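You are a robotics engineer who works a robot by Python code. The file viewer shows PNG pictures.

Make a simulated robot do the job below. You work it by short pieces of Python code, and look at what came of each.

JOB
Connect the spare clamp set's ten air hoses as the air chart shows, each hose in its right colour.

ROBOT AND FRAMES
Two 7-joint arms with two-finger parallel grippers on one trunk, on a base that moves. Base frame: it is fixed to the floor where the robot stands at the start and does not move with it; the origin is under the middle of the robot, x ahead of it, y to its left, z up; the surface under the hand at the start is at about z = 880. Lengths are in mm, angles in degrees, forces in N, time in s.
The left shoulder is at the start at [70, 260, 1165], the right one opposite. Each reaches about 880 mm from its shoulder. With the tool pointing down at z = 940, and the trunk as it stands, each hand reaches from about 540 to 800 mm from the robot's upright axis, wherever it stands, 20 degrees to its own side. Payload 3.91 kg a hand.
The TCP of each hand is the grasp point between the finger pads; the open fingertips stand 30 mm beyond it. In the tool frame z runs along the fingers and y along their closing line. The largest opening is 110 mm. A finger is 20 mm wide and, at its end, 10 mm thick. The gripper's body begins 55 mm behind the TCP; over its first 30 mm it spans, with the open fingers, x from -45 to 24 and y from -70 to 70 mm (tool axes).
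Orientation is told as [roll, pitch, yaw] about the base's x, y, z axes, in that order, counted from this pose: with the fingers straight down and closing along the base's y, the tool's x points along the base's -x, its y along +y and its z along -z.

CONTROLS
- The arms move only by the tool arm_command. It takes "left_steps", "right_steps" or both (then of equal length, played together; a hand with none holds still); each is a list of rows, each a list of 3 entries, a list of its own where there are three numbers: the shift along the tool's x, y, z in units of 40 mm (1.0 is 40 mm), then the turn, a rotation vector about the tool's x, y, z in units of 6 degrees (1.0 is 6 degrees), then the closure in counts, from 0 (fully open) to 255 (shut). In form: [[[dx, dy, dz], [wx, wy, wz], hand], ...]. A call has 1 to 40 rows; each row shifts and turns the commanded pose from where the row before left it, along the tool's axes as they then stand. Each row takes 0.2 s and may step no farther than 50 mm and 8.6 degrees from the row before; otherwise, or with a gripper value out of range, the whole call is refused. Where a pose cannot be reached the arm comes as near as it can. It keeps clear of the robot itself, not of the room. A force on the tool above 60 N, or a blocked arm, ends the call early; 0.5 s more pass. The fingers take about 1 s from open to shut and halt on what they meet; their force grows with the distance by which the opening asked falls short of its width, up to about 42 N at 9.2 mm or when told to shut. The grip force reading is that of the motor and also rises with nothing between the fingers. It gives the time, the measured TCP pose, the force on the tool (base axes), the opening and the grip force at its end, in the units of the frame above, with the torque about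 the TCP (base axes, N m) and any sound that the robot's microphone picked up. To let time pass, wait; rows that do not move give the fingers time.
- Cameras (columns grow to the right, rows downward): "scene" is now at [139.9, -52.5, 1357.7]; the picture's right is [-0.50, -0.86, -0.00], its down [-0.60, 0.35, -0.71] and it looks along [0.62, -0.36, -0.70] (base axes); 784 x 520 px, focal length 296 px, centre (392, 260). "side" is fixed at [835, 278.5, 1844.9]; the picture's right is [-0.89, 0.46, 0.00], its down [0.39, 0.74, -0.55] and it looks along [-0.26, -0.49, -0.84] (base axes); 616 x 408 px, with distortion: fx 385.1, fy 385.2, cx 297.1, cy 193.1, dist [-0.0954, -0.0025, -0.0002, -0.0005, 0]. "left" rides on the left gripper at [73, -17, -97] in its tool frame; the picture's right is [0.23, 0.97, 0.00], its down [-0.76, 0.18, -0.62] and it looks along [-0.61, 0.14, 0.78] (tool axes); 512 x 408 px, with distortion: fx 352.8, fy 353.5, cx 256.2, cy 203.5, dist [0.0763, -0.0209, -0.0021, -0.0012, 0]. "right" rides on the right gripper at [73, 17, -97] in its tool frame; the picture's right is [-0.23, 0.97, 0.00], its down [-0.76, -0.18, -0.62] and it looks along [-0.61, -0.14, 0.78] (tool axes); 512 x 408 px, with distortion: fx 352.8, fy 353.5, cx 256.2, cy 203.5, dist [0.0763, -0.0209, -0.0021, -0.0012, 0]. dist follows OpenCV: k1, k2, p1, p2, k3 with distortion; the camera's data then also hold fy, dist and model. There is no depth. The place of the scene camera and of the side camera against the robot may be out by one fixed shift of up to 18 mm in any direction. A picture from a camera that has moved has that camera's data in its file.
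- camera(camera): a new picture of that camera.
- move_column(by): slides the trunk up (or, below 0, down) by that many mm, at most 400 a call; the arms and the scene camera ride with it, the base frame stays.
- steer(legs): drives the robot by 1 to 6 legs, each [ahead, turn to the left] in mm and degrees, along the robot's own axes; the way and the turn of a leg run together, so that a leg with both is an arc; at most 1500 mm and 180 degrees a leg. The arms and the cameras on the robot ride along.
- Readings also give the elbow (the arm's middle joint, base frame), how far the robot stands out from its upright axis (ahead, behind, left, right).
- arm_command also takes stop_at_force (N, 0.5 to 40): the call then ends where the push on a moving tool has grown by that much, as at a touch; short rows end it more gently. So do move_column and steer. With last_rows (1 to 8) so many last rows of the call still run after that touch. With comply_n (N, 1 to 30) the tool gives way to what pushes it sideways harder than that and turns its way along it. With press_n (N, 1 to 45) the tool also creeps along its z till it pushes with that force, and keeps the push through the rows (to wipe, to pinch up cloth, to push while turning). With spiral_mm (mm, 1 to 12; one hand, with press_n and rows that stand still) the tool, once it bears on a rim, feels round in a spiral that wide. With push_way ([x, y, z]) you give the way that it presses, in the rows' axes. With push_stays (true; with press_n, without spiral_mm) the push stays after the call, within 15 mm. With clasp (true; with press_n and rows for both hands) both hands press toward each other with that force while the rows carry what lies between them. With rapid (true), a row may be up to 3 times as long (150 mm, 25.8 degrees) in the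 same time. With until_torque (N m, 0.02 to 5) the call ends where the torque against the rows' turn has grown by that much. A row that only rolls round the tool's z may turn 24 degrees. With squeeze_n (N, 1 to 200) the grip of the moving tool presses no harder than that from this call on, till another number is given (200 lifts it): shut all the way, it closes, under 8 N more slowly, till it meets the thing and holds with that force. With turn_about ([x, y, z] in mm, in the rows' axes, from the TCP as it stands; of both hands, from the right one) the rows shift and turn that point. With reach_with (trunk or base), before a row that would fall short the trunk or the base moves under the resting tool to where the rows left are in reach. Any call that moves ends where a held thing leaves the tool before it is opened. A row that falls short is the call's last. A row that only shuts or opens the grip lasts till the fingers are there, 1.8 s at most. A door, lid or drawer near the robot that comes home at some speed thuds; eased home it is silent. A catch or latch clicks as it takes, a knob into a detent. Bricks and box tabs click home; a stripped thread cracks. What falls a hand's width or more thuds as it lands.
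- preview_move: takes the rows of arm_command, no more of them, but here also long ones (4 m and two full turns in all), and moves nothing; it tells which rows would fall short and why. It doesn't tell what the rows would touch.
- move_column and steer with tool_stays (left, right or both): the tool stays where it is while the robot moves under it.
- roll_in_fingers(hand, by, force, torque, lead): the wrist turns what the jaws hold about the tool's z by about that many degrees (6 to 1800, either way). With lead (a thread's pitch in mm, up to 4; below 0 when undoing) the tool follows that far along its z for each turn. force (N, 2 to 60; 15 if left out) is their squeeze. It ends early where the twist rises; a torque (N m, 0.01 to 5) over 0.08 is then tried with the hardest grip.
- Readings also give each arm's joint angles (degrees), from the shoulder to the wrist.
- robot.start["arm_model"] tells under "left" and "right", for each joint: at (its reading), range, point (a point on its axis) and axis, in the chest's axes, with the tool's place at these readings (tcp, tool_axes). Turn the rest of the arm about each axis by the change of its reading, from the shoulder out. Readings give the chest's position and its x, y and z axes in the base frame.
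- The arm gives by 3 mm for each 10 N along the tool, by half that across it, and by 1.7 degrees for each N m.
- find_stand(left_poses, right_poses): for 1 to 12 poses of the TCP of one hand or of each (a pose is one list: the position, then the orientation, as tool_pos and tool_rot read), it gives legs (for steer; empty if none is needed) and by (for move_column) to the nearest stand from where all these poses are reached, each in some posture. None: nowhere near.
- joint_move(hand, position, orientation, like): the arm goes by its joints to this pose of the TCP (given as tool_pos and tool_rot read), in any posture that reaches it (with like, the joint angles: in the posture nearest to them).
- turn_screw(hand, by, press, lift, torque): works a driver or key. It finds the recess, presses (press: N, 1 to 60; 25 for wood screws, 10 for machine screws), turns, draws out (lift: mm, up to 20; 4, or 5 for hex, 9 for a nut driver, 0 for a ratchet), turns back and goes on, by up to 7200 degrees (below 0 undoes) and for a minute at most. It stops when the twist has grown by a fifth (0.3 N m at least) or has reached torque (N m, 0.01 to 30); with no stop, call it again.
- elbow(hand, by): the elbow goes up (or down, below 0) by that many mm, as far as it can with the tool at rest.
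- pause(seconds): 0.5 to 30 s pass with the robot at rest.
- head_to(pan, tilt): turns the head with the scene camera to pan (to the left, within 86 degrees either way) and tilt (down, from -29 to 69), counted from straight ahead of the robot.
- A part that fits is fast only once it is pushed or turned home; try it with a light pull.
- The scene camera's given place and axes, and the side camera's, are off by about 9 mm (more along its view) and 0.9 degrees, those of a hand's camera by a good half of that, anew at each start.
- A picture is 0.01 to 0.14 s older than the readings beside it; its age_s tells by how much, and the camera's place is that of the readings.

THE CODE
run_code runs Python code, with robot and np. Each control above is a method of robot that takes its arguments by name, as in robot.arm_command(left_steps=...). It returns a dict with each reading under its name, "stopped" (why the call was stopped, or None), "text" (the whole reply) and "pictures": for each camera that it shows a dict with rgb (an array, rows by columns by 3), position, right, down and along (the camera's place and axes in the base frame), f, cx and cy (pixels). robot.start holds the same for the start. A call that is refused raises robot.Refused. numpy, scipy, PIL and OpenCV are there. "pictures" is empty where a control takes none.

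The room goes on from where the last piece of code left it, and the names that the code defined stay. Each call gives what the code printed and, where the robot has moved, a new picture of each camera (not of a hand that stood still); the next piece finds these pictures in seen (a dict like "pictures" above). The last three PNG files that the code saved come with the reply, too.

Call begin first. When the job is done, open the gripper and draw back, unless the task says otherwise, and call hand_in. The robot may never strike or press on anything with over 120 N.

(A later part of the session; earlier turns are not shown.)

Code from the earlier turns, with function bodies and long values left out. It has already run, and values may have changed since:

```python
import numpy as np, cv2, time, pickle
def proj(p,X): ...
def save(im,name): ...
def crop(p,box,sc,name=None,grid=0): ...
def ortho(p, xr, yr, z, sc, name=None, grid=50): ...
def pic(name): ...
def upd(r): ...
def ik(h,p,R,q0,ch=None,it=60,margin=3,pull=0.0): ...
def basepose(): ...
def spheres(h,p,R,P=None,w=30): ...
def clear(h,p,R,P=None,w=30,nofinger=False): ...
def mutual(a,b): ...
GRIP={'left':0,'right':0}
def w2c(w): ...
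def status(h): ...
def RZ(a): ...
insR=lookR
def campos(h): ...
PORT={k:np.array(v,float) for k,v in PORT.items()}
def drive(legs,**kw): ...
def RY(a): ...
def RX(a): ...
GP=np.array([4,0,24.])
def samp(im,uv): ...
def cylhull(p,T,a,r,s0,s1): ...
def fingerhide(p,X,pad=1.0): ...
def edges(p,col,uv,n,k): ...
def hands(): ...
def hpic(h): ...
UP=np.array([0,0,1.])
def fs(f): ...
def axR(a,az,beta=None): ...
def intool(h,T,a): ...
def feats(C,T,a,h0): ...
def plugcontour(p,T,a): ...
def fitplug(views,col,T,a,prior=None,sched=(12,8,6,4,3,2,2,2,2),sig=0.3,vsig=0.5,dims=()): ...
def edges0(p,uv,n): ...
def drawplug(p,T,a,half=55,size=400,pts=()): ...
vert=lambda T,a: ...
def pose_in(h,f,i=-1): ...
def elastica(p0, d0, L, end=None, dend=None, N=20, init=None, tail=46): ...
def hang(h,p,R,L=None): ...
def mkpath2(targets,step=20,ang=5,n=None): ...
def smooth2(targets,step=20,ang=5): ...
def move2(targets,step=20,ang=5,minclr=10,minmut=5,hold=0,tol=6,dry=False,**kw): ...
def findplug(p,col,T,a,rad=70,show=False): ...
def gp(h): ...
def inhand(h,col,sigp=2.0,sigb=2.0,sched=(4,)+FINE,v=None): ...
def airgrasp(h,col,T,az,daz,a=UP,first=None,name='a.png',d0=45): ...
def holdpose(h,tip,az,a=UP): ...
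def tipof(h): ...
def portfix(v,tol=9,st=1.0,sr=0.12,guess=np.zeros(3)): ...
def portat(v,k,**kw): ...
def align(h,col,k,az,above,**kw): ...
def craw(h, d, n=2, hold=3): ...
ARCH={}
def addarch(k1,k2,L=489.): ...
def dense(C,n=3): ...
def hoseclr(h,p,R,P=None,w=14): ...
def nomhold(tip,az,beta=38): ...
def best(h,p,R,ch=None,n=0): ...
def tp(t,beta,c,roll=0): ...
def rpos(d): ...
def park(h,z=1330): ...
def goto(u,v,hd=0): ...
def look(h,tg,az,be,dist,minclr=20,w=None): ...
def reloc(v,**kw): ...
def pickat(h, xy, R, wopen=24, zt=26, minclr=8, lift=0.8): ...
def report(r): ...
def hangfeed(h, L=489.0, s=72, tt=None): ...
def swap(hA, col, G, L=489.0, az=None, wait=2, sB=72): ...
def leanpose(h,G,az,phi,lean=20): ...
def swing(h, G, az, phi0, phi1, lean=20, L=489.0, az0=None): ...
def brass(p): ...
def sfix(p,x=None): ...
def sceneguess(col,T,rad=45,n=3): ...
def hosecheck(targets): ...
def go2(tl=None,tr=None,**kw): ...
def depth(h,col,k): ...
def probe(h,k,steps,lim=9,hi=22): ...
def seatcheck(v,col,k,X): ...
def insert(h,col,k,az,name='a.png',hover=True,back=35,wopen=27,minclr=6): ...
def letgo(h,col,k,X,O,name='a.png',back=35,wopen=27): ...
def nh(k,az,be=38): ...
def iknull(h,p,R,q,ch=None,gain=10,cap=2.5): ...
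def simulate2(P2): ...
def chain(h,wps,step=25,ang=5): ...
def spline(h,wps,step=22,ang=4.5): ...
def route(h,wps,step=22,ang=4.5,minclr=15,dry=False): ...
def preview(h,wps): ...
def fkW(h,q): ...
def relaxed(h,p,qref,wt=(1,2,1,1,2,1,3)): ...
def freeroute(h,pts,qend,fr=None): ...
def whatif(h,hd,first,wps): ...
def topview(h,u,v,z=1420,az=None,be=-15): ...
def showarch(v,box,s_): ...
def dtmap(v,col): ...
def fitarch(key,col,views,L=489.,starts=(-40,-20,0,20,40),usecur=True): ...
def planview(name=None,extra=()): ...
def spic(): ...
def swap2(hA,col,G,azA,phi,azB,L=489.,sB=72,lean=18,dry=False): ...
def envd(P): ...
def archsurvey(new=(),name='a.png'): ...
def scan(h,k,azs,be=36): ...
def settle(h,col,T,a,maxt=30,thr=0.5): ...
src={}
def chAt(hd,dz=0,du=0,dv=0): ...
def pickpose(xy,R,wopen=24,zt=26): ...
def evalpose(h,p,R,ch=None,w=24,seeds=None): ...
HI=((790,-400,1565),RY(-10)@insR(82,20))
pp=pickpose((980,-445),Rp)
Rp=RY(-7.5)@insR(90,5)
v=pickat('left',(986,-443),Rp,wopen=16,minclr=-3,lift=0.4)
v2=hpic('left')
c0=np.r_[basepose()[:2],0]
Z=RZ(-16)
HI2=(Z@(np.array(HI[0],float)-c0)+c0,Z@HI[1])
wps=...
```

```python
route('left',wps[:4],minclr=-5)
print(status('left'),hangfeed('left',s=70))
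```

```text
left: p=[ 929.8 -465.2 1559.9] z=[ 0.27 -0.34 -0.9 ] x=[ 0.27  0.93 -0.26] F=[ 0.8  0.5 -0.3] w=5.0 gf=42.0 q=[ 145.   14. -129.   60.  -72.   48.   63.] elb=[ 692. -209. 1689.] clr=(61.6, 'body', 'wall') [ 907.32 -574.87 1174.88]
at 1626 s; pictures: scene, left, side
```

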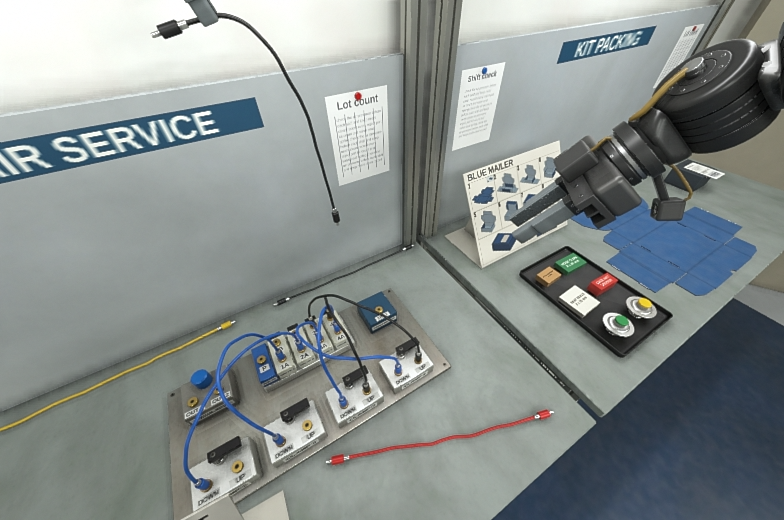

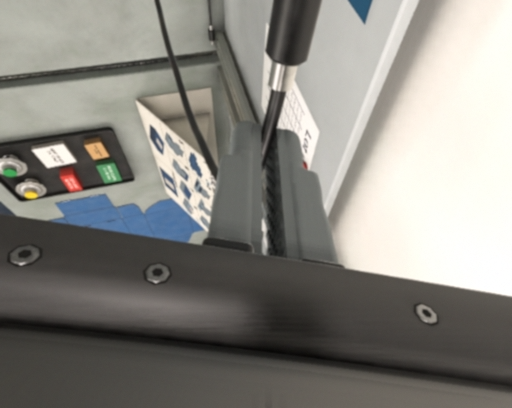

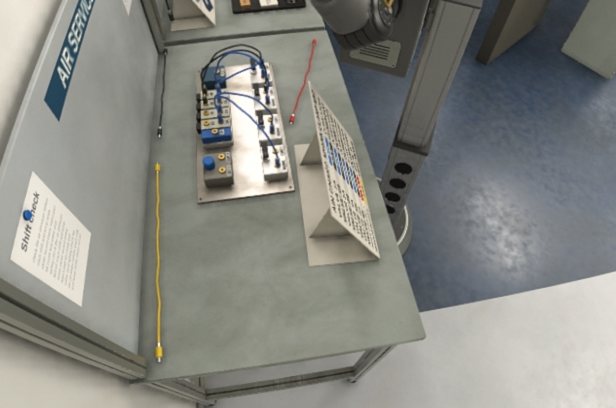

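```python
route('left',wps[4:],minclr=10)
drive([[0,16]])
print(status('left'))
R=insR(-105,5);pc=np.array([660,-720,1290.]);p=pc-R@campos('right');GRIP['right']=0
go2(None,(p,R),hold=2)
v=hpic('right');reloc(v)
o=v['rgb'].copy()
for k,X in PORT.items():
    uv=proj(v,X)[0]
    if 0<uv[0]<512 and 0<uv[1]<408: cv2.drawMarker(o,(int(round(uv[0])),int(round(uv[1]))),(255,0,255),0,5,1)
crop(o,(0,0,512,300),2.5,'a.png');
```

```text
base [ 267.17 -341.96  -14.  ]
left: p=[ 792.2 -399.8 1565.5] z=[ 0.12 -0.34 -0.93] x=[ 0.18  0.93 -0.31] F=[ 0.4 -0.3 -0.3] w=5.0 gf=41.7 q=[ 149.   11. -112.   75.  -71.   55.   78.] elb=[ 615. -119. 1710.] clr=(100.9, 'j5', 'lamp')
  hose clr right ((108, 'finger', '3B-C4U'), 23) / 24
reloc failed ['L'] [0.]
at 1641 s; pictures: scene, right, left, side, a.png
```

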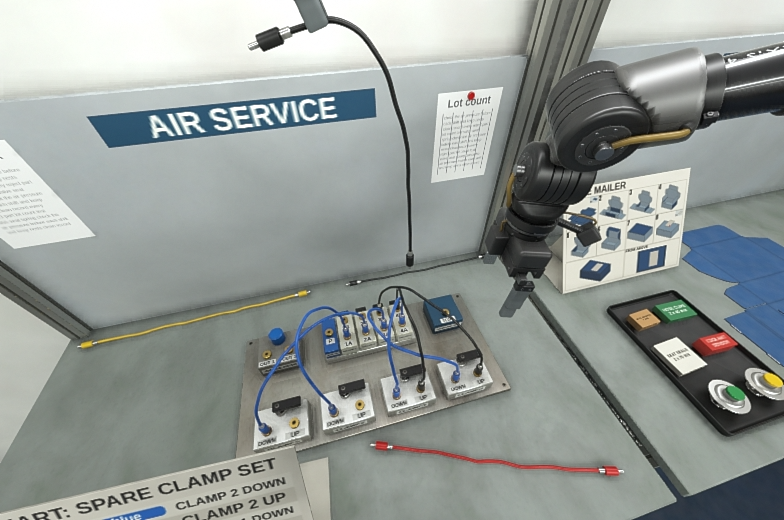

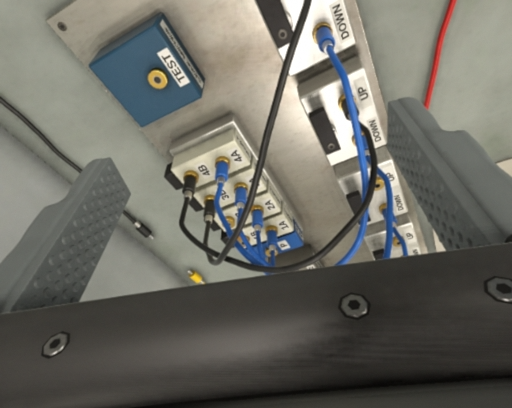

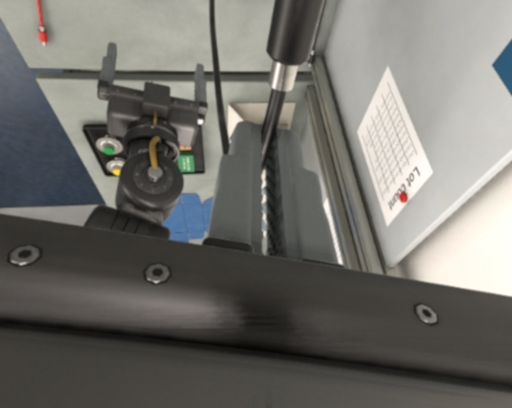

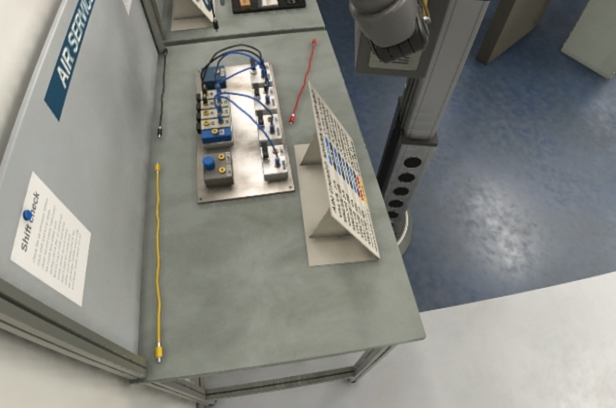

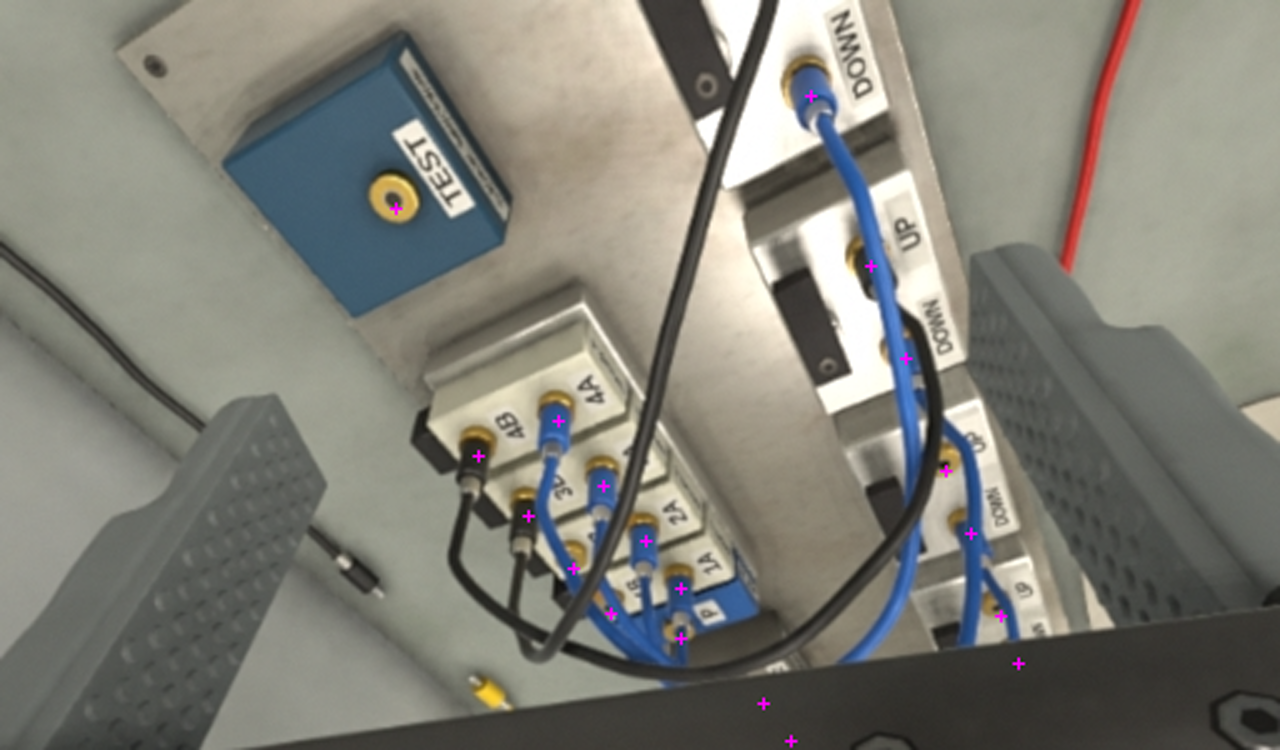

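```python
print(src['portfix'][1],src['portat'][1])
X,ks=portat(v,'L',tol=16,st=6);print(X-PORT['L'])
for be in (30,34,38):
  for az in (-100,-110,-120,-130,-140):
    out=[]
    for dz in (60,22,-12):
        p,R=nomhold(PORT['C1U']+[0,0,dz],az,be);q,e,P=ik('right',p,R,[77,28,-125,126,-14,-48,97.],margin=1);out.append((hoseclr('right',p,R,P)[0],clear('right',p,R,P,14,True)))
    print(be,az,out[1:],q.round(),round(e,1))
for az in (45,50,56,62,70):
    p,R=nomhold(PORT['2B']+[0,0,-12],az,38);q,e,P=ik('left',p,R,[83,5,-122,50,-32,46,45.]);print(az,hoseclr('left',p,R,P),clear('left',p,R,P,14,True),q.round(),round(e,1))
```

```text
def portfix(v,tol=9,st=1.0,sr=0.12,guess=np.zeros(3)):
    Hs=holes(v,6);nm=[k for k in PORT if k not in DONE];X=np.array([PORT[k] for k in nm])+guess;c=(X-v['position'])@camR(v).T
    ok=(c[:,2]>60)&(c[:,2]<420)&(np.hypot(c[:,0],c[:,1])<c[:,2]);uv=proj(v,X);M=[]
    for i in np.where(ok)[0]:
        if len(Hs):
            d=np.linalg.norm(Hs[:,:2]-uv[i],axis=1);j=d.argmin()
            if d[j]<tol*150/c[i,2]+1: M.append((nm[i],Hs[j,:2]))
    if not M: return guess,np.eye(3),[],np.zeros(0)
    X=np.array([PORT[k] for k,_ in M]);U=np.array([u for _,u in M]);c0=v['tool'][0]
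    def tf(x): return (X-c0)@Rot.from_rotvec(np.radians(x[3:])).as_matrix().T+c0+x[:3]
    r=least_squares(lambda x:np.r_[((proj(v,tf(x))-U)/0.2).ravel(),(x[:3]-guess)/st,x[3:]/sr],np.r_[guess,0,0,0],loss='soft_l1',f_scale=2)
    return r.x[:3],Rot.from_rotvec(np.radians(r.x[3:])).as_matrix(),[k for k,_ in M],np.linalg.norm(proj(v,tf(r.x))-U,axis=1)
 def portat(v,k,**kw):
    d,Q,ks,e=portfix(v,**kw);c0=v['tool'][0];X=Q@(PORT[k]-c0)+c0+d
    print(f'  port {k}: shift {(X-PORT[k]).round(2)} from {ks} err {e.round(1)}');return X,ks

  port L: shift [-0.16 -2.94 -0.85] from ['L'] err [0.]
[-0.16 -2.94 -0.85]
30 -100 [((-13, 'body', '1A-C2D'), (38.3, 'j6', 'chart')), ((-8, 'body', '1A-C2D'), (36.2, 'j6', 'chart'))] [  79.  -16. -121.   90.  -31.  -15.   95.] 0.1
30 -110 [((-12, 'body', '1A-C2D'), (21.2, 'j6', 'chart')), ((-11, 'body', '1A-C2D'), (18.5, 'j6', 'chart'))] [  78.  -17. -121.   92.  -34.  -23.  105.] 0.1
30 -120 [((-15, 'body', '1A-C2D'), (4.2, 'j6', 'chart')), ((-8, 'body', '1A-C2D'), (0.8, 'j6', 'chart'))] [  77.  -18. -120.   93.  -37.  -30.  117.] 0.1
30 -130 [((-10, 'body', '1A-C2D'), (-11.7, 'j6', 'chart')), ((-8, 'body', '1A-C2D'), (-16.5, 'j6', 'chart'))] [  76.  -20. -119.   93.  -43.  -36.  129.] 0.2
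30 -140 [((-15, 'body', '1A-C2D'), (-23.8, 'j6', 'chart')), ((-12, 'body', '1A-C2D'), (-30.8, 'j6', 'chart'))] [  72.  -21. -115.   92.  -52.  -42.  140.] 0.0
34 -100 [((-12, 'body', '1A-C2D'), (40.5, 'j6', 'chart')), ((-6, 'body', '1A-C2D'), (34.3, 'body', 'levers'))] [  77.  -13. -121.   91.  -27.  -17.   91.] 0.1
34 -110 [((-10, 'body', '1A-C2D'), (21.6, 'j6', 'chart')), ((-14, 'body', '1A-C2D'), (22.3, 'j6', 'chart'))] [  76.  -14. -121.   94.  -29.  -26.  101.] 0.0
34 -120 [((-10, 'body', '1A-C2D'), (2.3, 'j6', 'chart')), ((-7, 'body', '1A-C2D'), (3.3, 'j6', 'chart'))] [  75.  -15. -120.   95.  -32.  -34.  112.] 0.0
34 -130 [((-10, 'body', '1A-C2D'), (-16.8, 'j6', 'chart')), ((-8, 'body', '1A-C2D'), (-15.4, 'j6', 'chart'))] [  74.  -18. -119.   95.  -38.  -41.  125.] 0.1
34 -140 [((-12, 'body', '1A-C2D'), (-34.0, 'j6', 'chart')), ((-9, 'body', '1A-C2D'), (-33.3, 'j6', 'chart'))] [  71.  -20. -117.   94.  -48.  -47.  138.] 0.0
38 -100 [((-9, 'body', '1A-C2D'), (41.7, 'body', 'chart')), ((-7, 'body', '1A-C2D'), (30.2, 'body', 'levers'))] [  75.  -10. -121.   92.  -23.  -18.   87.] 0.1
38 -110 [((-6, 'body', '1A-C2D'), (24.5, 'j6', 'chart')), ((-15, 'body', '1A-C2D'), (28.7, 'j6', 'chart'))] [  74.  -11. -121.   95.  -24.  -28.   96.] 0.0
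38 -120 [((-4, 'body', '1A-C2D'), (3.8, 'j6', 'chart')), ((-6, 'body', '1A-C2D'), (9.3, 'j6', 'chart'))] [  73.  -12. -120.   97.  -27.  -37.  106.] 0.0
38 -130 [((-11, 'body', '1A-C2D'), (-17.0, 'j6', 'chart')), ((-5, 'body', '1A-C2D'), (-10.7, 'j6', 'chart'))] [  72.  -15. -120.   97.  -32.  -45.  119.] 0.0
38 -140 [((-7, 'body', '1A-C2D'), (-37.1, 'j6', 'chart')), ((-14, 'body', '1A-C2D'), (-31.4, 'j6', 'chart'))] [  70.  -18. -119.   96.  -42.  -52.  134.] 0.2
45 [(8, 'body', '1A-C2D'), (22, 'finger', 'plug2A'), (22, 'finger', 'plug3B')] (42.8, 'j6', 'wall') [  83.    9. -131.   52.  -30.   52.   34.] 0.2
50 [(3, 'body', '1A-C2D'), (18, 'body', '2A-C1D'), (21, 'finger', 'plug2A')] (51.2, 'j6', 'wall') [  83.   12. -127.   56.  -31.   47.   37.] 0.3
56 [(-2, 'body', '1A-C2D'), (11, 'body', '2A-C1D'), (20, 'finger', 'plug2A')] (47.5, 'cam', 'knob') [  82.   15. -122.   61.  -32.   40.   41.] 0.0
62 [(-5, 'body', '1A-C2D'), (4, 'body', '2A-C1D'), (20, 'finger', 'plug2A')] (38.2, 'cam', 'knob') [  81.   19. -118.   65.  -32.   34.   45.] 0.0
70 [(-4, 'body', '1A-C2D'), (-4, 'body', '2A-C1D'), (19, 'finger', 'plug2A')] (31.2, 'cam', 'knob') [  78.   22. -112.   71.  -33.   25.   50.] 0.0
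at 1641 s; pictures: none, as the robot has not moved
```

```python
def shiftall(d):
    d=np.array(d,float)
    for k in PORT: PORT[k]=PORT[k]+d
    for k in ARCH: ARCH[k]=ARCH[k]+d
shiftall([-0.3,-2.7,0])
upd(robot.pause(seconds=8))
T,s=sceneguess('black',hangfeed('left',s=70)+[0,8,-10],rad=25);print(T,hangfeed('left',s=70))
GRIP['right']=w2c(60)
airgrasp('right','black',T,-105,-30,d0=60)
```

```text
scene guess [[776.9, -501.2, 1172.5, 0.9], [776.9, -501.2, 1172.5, 0.9], [776.9, -501.2, 1172.5, 0.9]]
[ 776.88 -501.16 1172.54] [ 774.87 -513.47 1182.54]
  settled 1s spread 0.38 score 1.17 T=[ 786.6 -501.8 1169.9] a=[-0.17 -0.12  0.98] n=[56] med=0.17 inl=1.0
  settled 11s spread 0.03 score 1.0 T=[ 782.2 -498.9 1172.3] a=[-0.11 -0.25  0.96] n=[57] med=0.21 inl=0.96
  2 views T=[ 779.3 -506.6 1172. ] a=[ 0. -0.  1.] n=[63, 57] med=0.08 inl=0.98 0.5
  3 views T=[ 778.8 -506.7 1172.1] a=[ 0.   -0.01  1.  ] n=[63, 57, 60] med=0.1 inl=0.98 0.7
  in tool: centre [ 4.52  1.32 23.68] beta 37.8 ay -0.001
  inhand right: centre [ 4.19  0.52 23.58] beta 38.4 ay 0.008 tip [19.11  0.32 42.38] n=[38] med=0.17 inl=0.92
right: p=[ 776.  -518.  1217.3] z=[ 0.16  0.6  -0.79] x=[-0.2  -0.76 -0.62] F=[-0.8 -0.6 -0.1] w=13.4 gf=41.7 q=[ 106.   28. -109.  104.  -37.   17.   86.] elb=[ 571. -846. 1476.] clr=(202.2, 'body', 'wall')
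at 1676 s; pictures: scene, right, side, a.png
```

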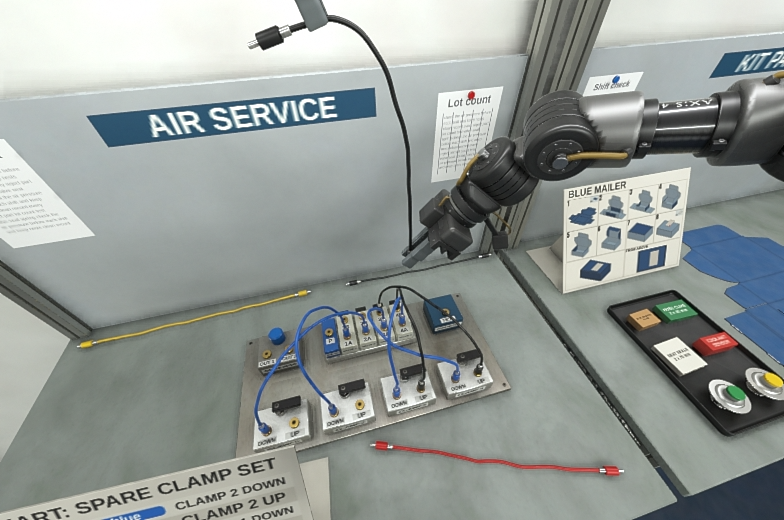

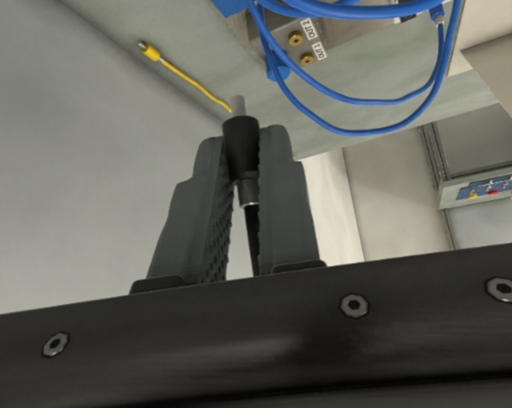

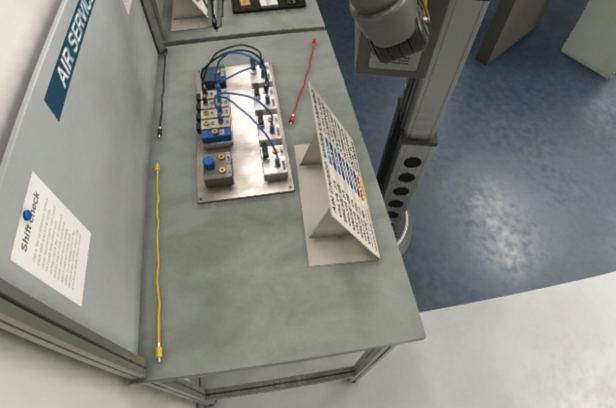

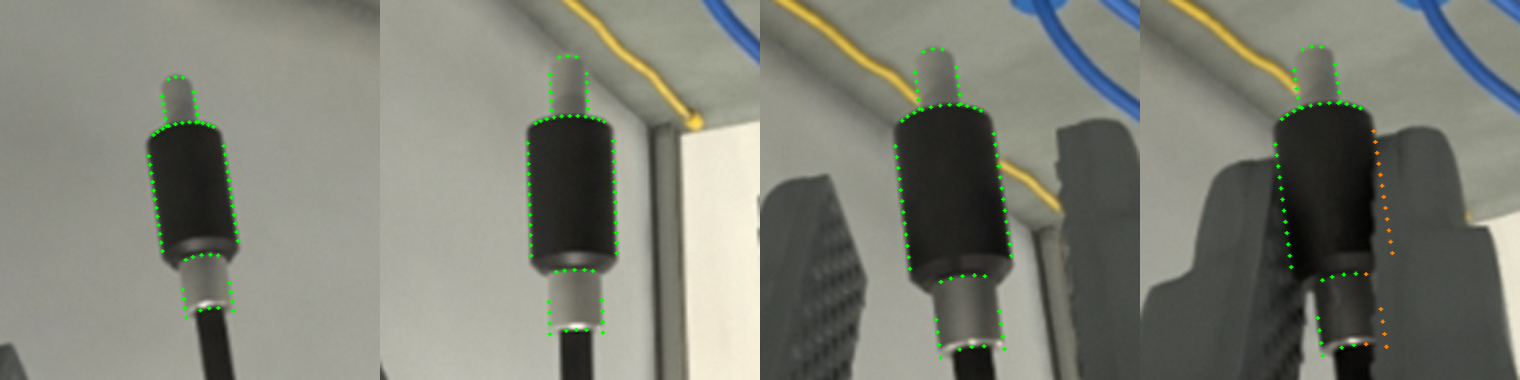

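```python
for G,azA,phi,azB in (((715,-520,1515),-78,17,68),((700,-500,1515),-75,20,68)):
    print(G);swap2('right','black',G,azA,phi,azB,sB=70,dry=True)
    pa,Ra=leanpose('right',np.array(G,float),azA,phi,18);C,u=hang('right',pa,Ra,489.);Tq=C[-1]+46*u[-1];print(Tq)
    for az in (85,115):
        R=axR(UP,az,40);p=Tq+24*UP-R@GP;q,e,P=ik('left',p,R,[103,40,-95,121,-45,-4,109.],margin=1);print('  ',az,q.round(),round(e,1),clear('left',p,R,P,30,True),mutual(spheres('left',p,R,P),spheres('right',pa,Ra,None)))
```

```text
(715, -520, 1515)
{'right': {'err': 0.3, 'clr': (202.7, 'body', 'wall', 0), 'jm': 32, 'q': array([ 123.,   29., -103.,  100.,  -52.,   58.,   72.]), 'elb': array([ 524., -839., 1581.])}, 'left': {'err': 0.3, 'clr': (22.1, 'j6', 'wall', 17), 'jm': 14, 'q': array([ 125.,    3., -129.,   42.,  -47.,   79.,   63.]), 'elb': array([ 715., -194., 1596.])}, 'mut': (129.9, 'finger', 'body', 11)}
{'right': {'err': 0.3, 'clr': (168.8, 'j5', 'lamp', 28), 'jm': 18, 'q': array([ 141.,    9., -127.,   68.,  -48.,   97.,   68.]), 'elb': array([ 513., -710., 1680.])}, 'left': {'err': 0.3, 'clr': (83.8, 'j6', 'wall', 28), 'jm': 14, 'q': array([ 94.,  30., -99.,  87., -26.,  38.,  72.]), 'elb': array([ 775.,  -38., 1418.])}, 'mut': (68.8, 'finger', 'finger', 15)}
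[ 832.8  -483.99 1186.64]
   85 [100.  24. -98.  95. -45.  13.  88.] 0.0 (132.6, 'body', 'wall') (174.7, 'j6', 'finger')
   115 [101.  22. -98. 108. -50. -14. 123.] 0.0 (158.0, 'body', 'wall') (142.8, 'j5', 'finger')
(700, -500, 1515)
{'right': {'err': 0.3, 'clr': (202.8, 'body', 'wall', 0), 'jm': 33, 'q': array([ 123.,   28., -101.,  102.,  -51.,   57.,   74.]), 'elb': array([ 529., -832., 1582.])}, 'left': {'err': 0.3, 'clr': (40.7, 'j6', 'wall', 17), 'jm': 14, 'q': array([ 127.,   10., -123.,   54.,  -53.,   71.,   60.]), 'elb': array([ 715., -145., 1611.])}, 'mut': (131.6, 'finger', 'body', 11)}
{'right': {'err': 0.3, 'clr': (167.1, 'j5', 'lamp', 28), 'jm': 19, 'q': array([ 141.,    9., -123.,   71.,  -49.,   96.,   68.]), 'elb': array([ 512., -707., 1681.])}, 'left': {'err': 0.3, 'clr': (100.8, 'j6', 'wall', 28), 'jm': 14, 'q': array([ 95.,  34., -99.,  93., -26.,  36.,  73.]), 'elb': array([ 768.,   -8., 1418.])}, 'mut': (70.4, 'finger', 'finger', 15)}
[ 815.75 -457.87 1186.64]
   85 [100.  28. -98. 102. -45.  11.  89.] 0.0 (149.6, 'body', 'wall') (177.5, 'j6', 'finger')
   115 [102.  26. -98. 115. -51. -16. 125.] 0.0 (175.0, 'body', 'wall') (146.3, 'j5', 'finger')
at 1676 s; pictures: none, as the robot has not moved
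```

```python
Tg=swap2('right','black',(700,-500,1515),-75,20,68,sB=70)
T,s=sceneguess('black',Tg,rad=35);print(Tg,T)
save(drawplug(s,T,UP,50,500),'b.png')
if np.linalg.norm(T-Tg)<30:
    airgrasp('left','black',(T+Tg)/2,112,-30,d0=65)
```

```text
scene guess [[816.8, -454.2, 1177.6, 0.7], [816.8, -454.2, 1177.6, 0.7], [816.8, -454.2, 1177.6, 0.7]]
[ 810.12 -459.92 1177.64] [ 816.81 -454.17 1177.64]
  settled 2s spread 0.22 score 0.95 T=[ 827.6 -472.7 1173.2] a=[-0.11  0.13  0.98] n=[54] med=0.12 inl=0.98
  settled 13s spread 0.10 score 1.0 T=[ 832.6 -468.7 1176.1] a=[-0.23  0.15  0.96] n=[49] med=0.16 inl=1.0
  2 views T=[ 828.  -460.5 1177. ] a=[-0.12 -0.08  0.99] n=[58, 54] med=0.15 inl=0.93 0.3
  3 views T=[ 828.1 -460.5 1177.1] a=[-0.13 -0.07  0.99] n=[58, 54, 61] med=0.14 inl=0.92 0.3
  in tool: centre [ 3.86  1.46 23.75] beta 37.3 ay 0.003
  inhand left: centre [ 4.46  1.15 24.28] beta 37.5 ay 0.003 tip [19.09  1.08 43.31] n=[42] med=0.13 inl=1.0
left: p=[ 817.4 -453.3 1222.4] z=[ 0.33 -0.5  -0.8 ] x=[-0.22  0.78 -0.59] F=[-0.3 -0.3 -0.7] w=13.4 gf=41.7 q=[102.  21. -98. 112. -57. -19. 122.] elb=[ 775.  -90. 1471.] clr=(175.0, 'body', 'wall')
at 1734 s; pictures: scene, right, left, side, b.png, a.png
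```

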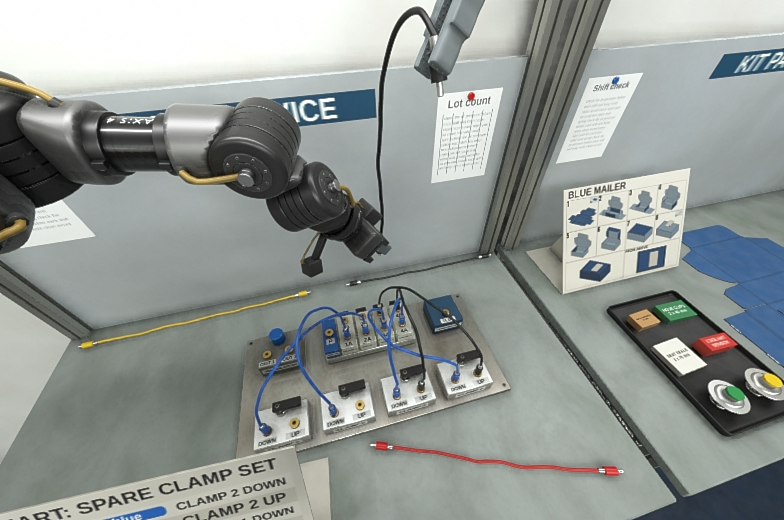

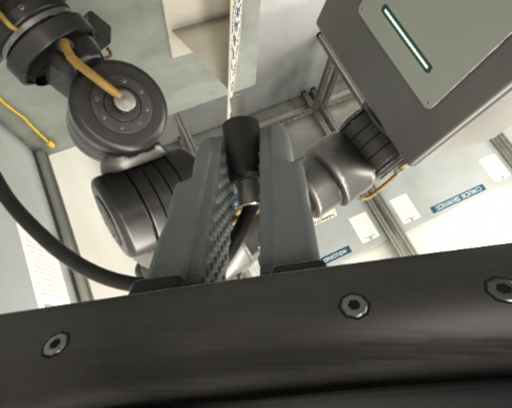

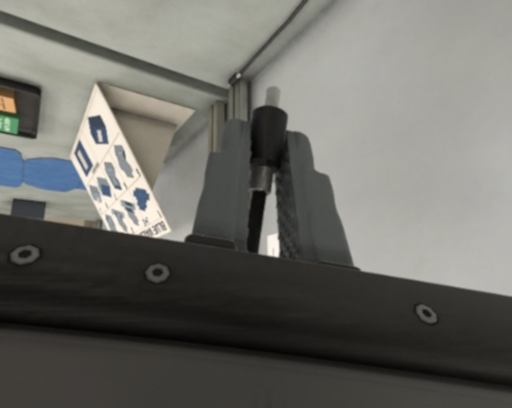

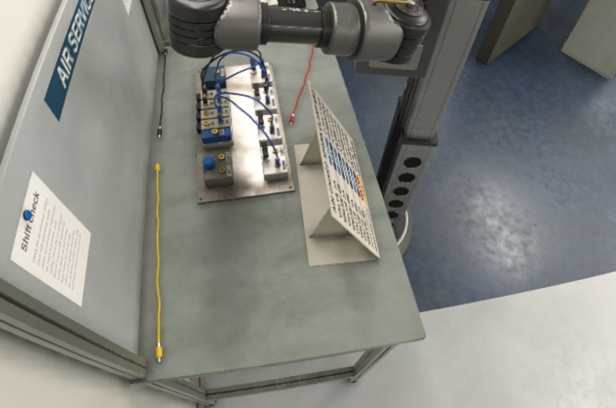

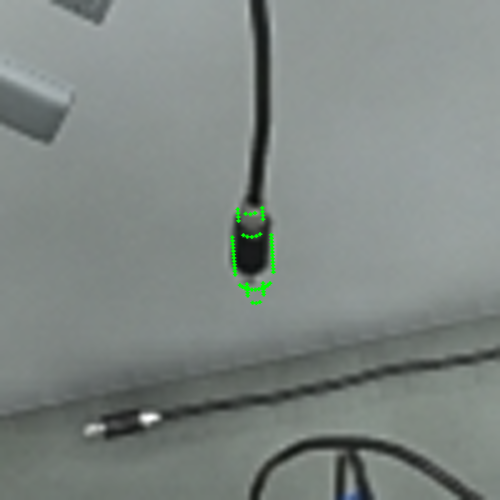

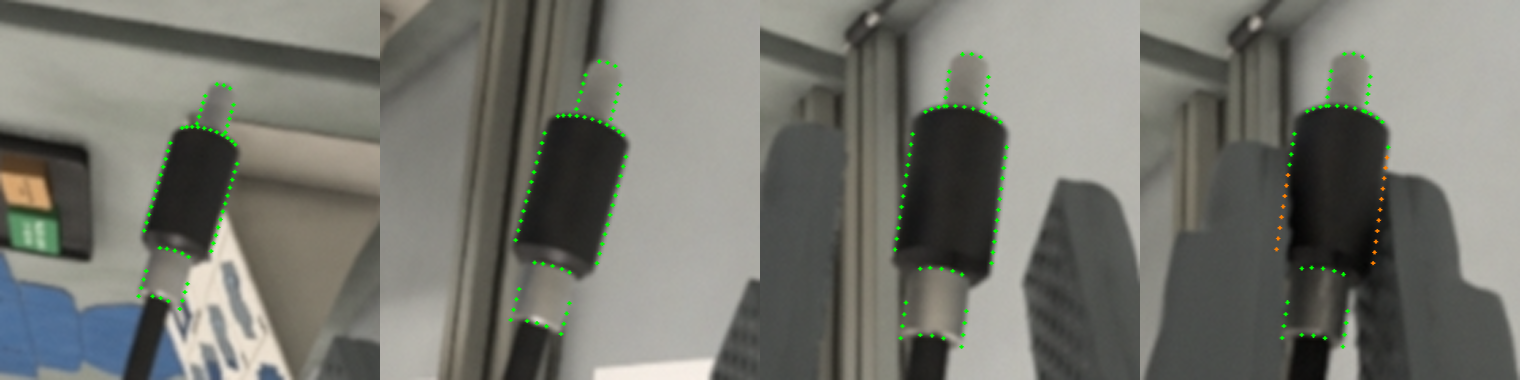

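```python
go2(holdpose('left',[852,-435,1190],82),holdpose('right',[665,-420,1330],-92))
go2(holdpose('left',[860,-412,1190],58),holdpose('right',[660,-270,1200],-104))
print(status('left'));print(status('right'))
s=spic();crop(s,(150,60,520,470),2.6,'a.png');
```

```text
hose clr left ((93, 'finger', '4B-C3U'), 0) / 32
  hose clr right ((225, 'finger', '4A-C3D'), 30) / 32
  hose clr left ((125, 'finger', '4B-C3U'), 0) / 33
  hose clr right ((107, 'finger', '1A-C2D'), 31) / 33
left: p=[ 865.2 -401.7 1236. ] z=[-0.32 -0.52 -0.79] x=[ 0.42  0.67 -0.61] F=[ 0.2 -0.  -0.3] w=13.4 gf=41.8 q=[ 104.   24. -107.   78.  -53.   43.   50.] elb=[ 773.  -75. 1476.] clr=(62.3, 'j6', 'wall')
right: p=[ 658.  -281.4 1244.5] z=[ 0.15  0.6  -0.78] x=[-0.2  -0.76 -0.62] F=[-0.2  0.3 -0.7] w=13.4 gf=42.0 q=[106.  -0. -95. 116. -45.  -7. 120.] elb=[ 639. -673. 1495.] clr=(138.0, 'body', 'chart')
at 1744 s; pictures: scene, right, left, side, a.png
```

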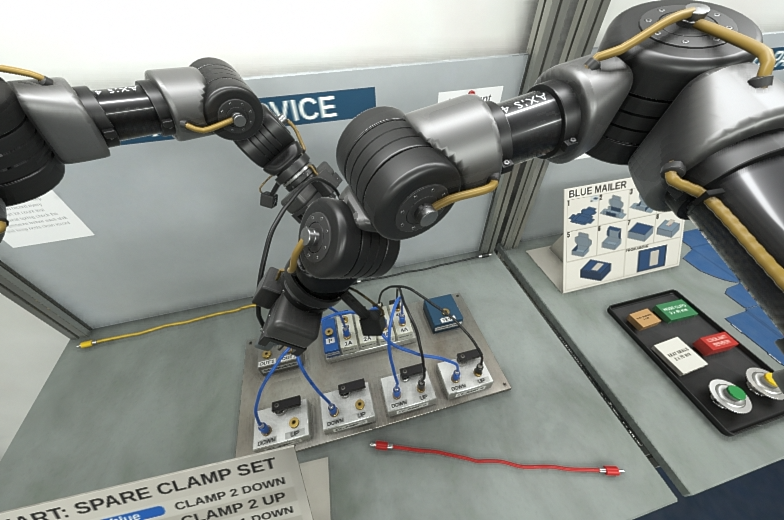

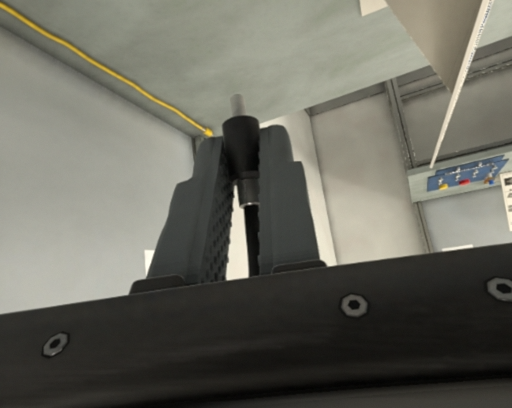

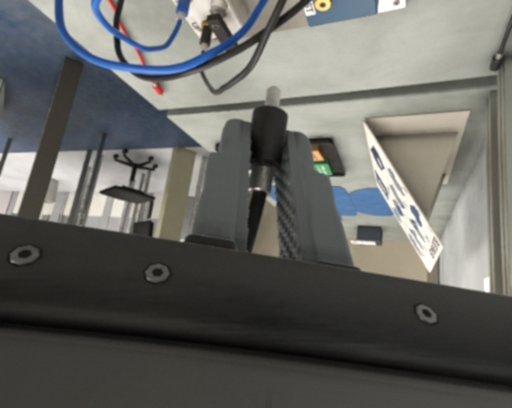

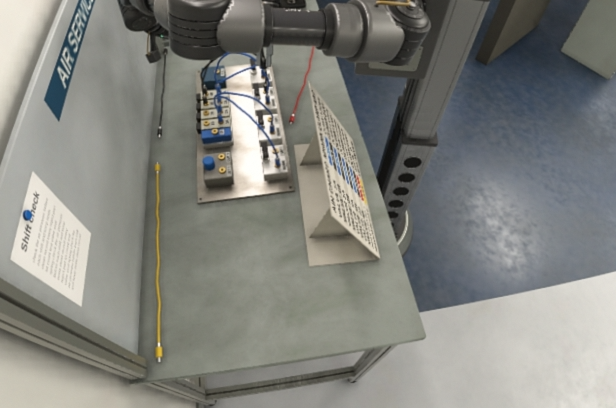

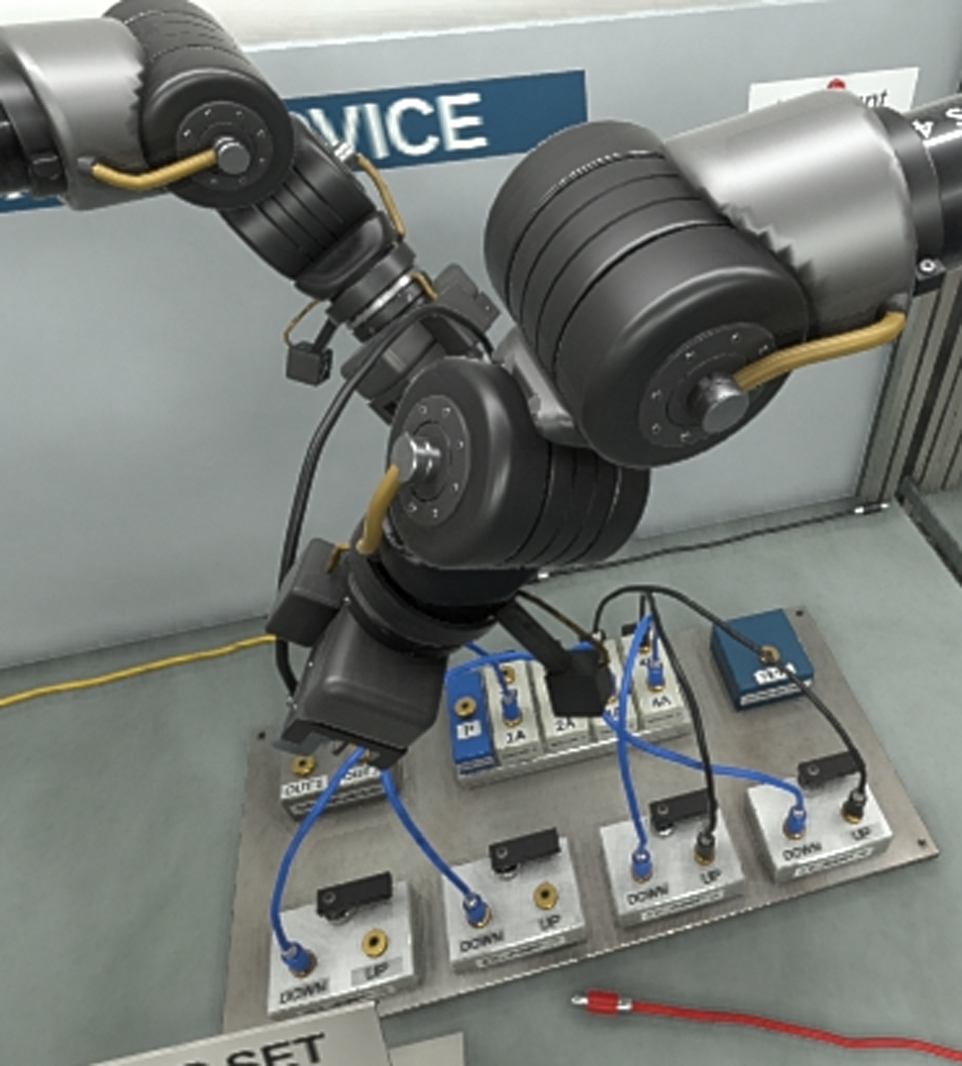

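```python
go2(holdpose('left',[862,-412,1150],55),holdpose('right',[660,-236,1090],-104),dry=True)
go2(holdpose('left',[862,-412,1150],55),holdpose('right',[660,-236,1090],-104))
go2(holdpose('left',[862,-412,1110],55),holdpose('right',[656,-234,1020],-106),dry=True)
go2(holdpose('left',[862,-412,1110],55),holdpose('right',[656,-234,1020],-106),step=10,hold=2)
print(status('right'))
s=spic();crop(s,(200,250,460,480),4,'a.png');
sd=pic('side');crop(sd,(170,40,370,220),5,'b.png');
```

```text
hose clr left ((116, 'finger', '1A-C2D'), 18) / 21
  hose clr right ((36, 'finger', '1A-C2D'), 19) / 21
{'left': {'err': 0, 'clr': (55.2, 'j6', 'wall', 11), 'jm': 30, 'q': array([ 100.,   22., -107.,   74.,  -54.,   43.,   44.]), 'elb': array([ 779.,  -89., 1449.])}, 'right': {'err': 0.3, 'clr': (39.8, 'body', 'chart', 11), 'jm': 16, 'q': array([  91.,   -7., -102.,  109.,  -42.,  -18.,  109.]), 'elb': array([ 658., -634., 1396.])}, 'mut': (92.8, 'body', 'body', 0)}
  hose clr left ((116, 'finger', '1A-C2D'), 18) / 21
  hose clr right ((36, 'finger', '1A-C2D'), 19) / 21
  hose clr left ((90, 'finger', '1A-C2D'), 14) / 15
  hose clr right ((5, 'body', '1A-C2D'), 14) / 15
{'left': {'err': 0, 'clr': (55.1, 'j6', 'wall', 0), 'jm': 34, 'q': array([  97.,   21., -109.,   73.,  -50.,   41.,   43.]), 'elb': array([ 781.,  -93., 1428.])}, 'right': {'err': 0.2, 'clr': (16.5, 'body', 'chart', 6), 'jm': 16, 'q': array([  81.,   -7., -106.,  105.,  -39.,  -24.,  102.]), 'elb': array([ 651., -632., 1329.])}, 'mut': (115.3, 'body', 'body', 0)}
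  hose clr left ((90, 'finger', '1A-C2D'), 14) / 15
  hose clr right ((5, 'body', '1A-C2D'), 14) / 15
right: p=[ 653.3 -245.2 1065.2] z=[ 0.17  0.6  -0.78] x=[-0.23 -0.75 -0.62] F=[-0.2 -0.7  0.4] w=13.4 gf=42.0 q=[  84.   -8. -110.  105.  -35.  -23.  104.] elb=[ 656. -626. 1347.] clr=(18.3, 'body', 'chart')
at 1751 s; pictures: scene, right, left, side, a.png, b.png
```

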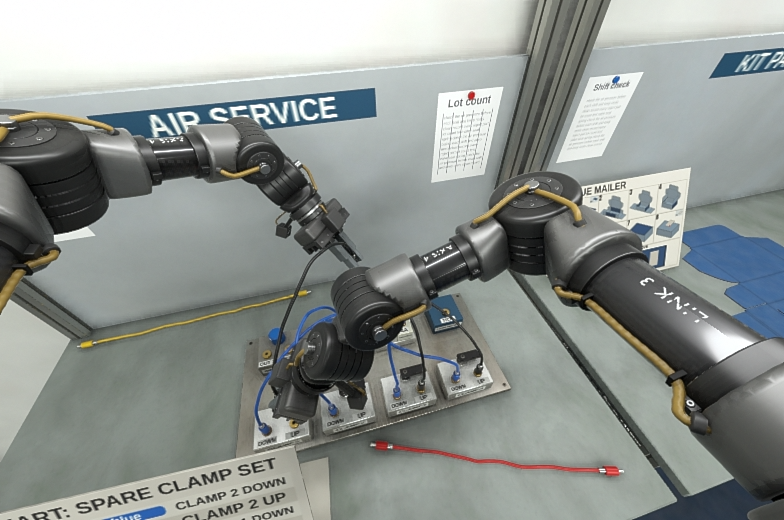

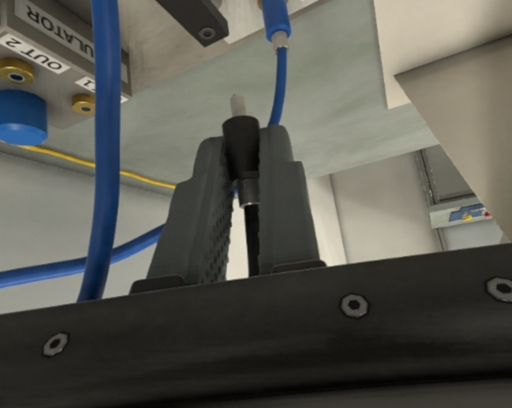

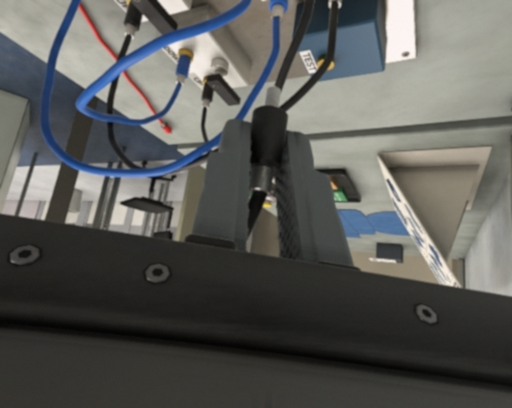

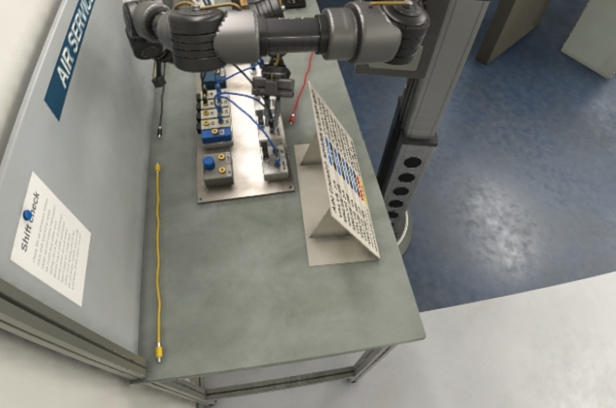

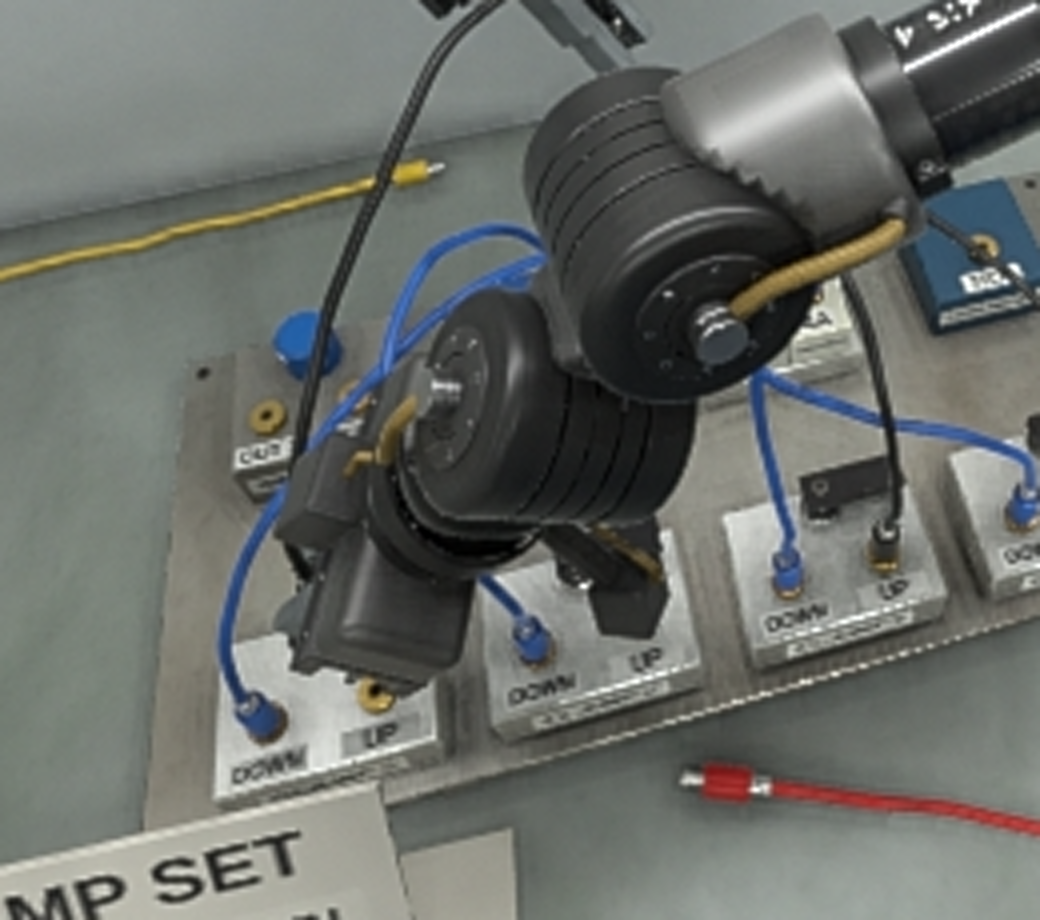

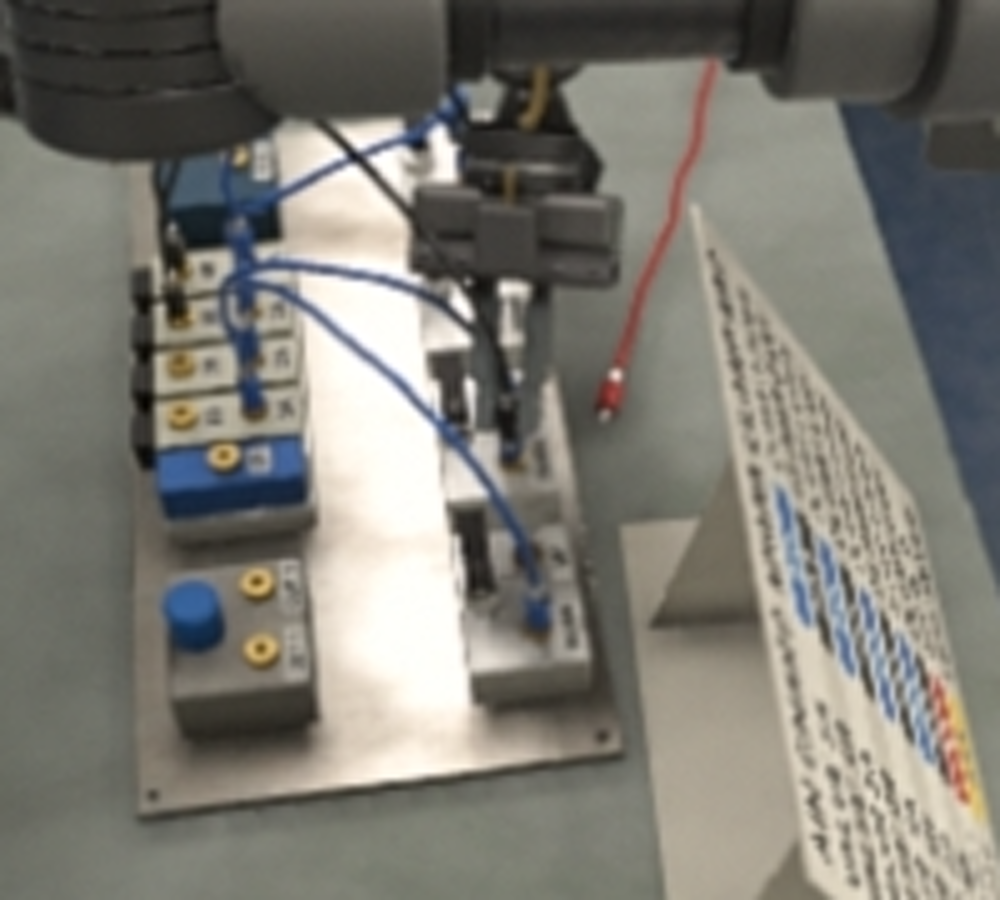

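```python
go2(holdpose('left',[862,-412,1080],54),holdpose('right',PORT['C1U']+[0,0,24],-110),dry=True)
go2(holdpose('left',[862,-412,1080],54),holdpose('right',PORT['C1U']+[0,0,24],-110),step=6,hold=2)
print(status('right'))
v,f,X=align('right','black','C1U',-110,22,tol=12,st=2)
save(drawplug(v,f['T'],f['a'],110,600,[X]),'c.png')
s=spic();crop(s,(200,250,460,480),4,'a.png');
sd=pic('side');crop(sd,(170,40,370,220),5,'b.png');
```

```text
hose clr left ((72, 'finger', '2A-C1D'), 12) / 13
  hose clr right ((-15, 'body', '1A-C2D'), 5) / 13
{'left': {'err': 0, 'clr': (53.4, 'j6', 'wall', 8), 'jm': 34, 'q': array([  94.,   20., -110.,   71.,  -50.,   41.,   40.]), 'elb': array([ 783., -100., 1409.])}, 'right': {'err': 0.2, 'clr': (18.9, 'body', 'chart', 0), 'jm': 15, 'q': array([  71.,   -7., -109.,  100.,  -35.,  -31.,   95.]), 'elb': array([ 635., -630., 1268.])}, 'mut': (126.0, 'body', 'j5', 1)}
  hose clr left ((72, 'finger', '2A-C1D'), 12) / 13
  hose clr right ((-15, 'body', '1A-C2D'), 5) / 13
right: p=[ 647.6 -243.3 1002. ] z=[ 0.21  0.58 -0.78] x=[-0.28 -0.73 -0.62] F=[-0.4 -0.4 -0.3] w=13.4 gf=41.9 q=[  76.   -9. -116.  100.  -29.  -29.   99.] elb=[ 644. -617. 1296.] clr=(28.3, 'j6', 'chart')
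  inhand right: centre [ 4.32  0.49 23.52] beta 38.5 ay 0.004 tip [19.26  0.39 42.3 ] n=[39] med=0.1 inl=0.92
  port C1U: shift [-1.58  0.42 -0.44] from ['C1U'] err [0.]
  tip-port [ 1.48 -1.09 24.36] tilt [0.3 0. ]
at 1755 s; pictures: scene, right, left, side, c.png, a.png, b.png
```

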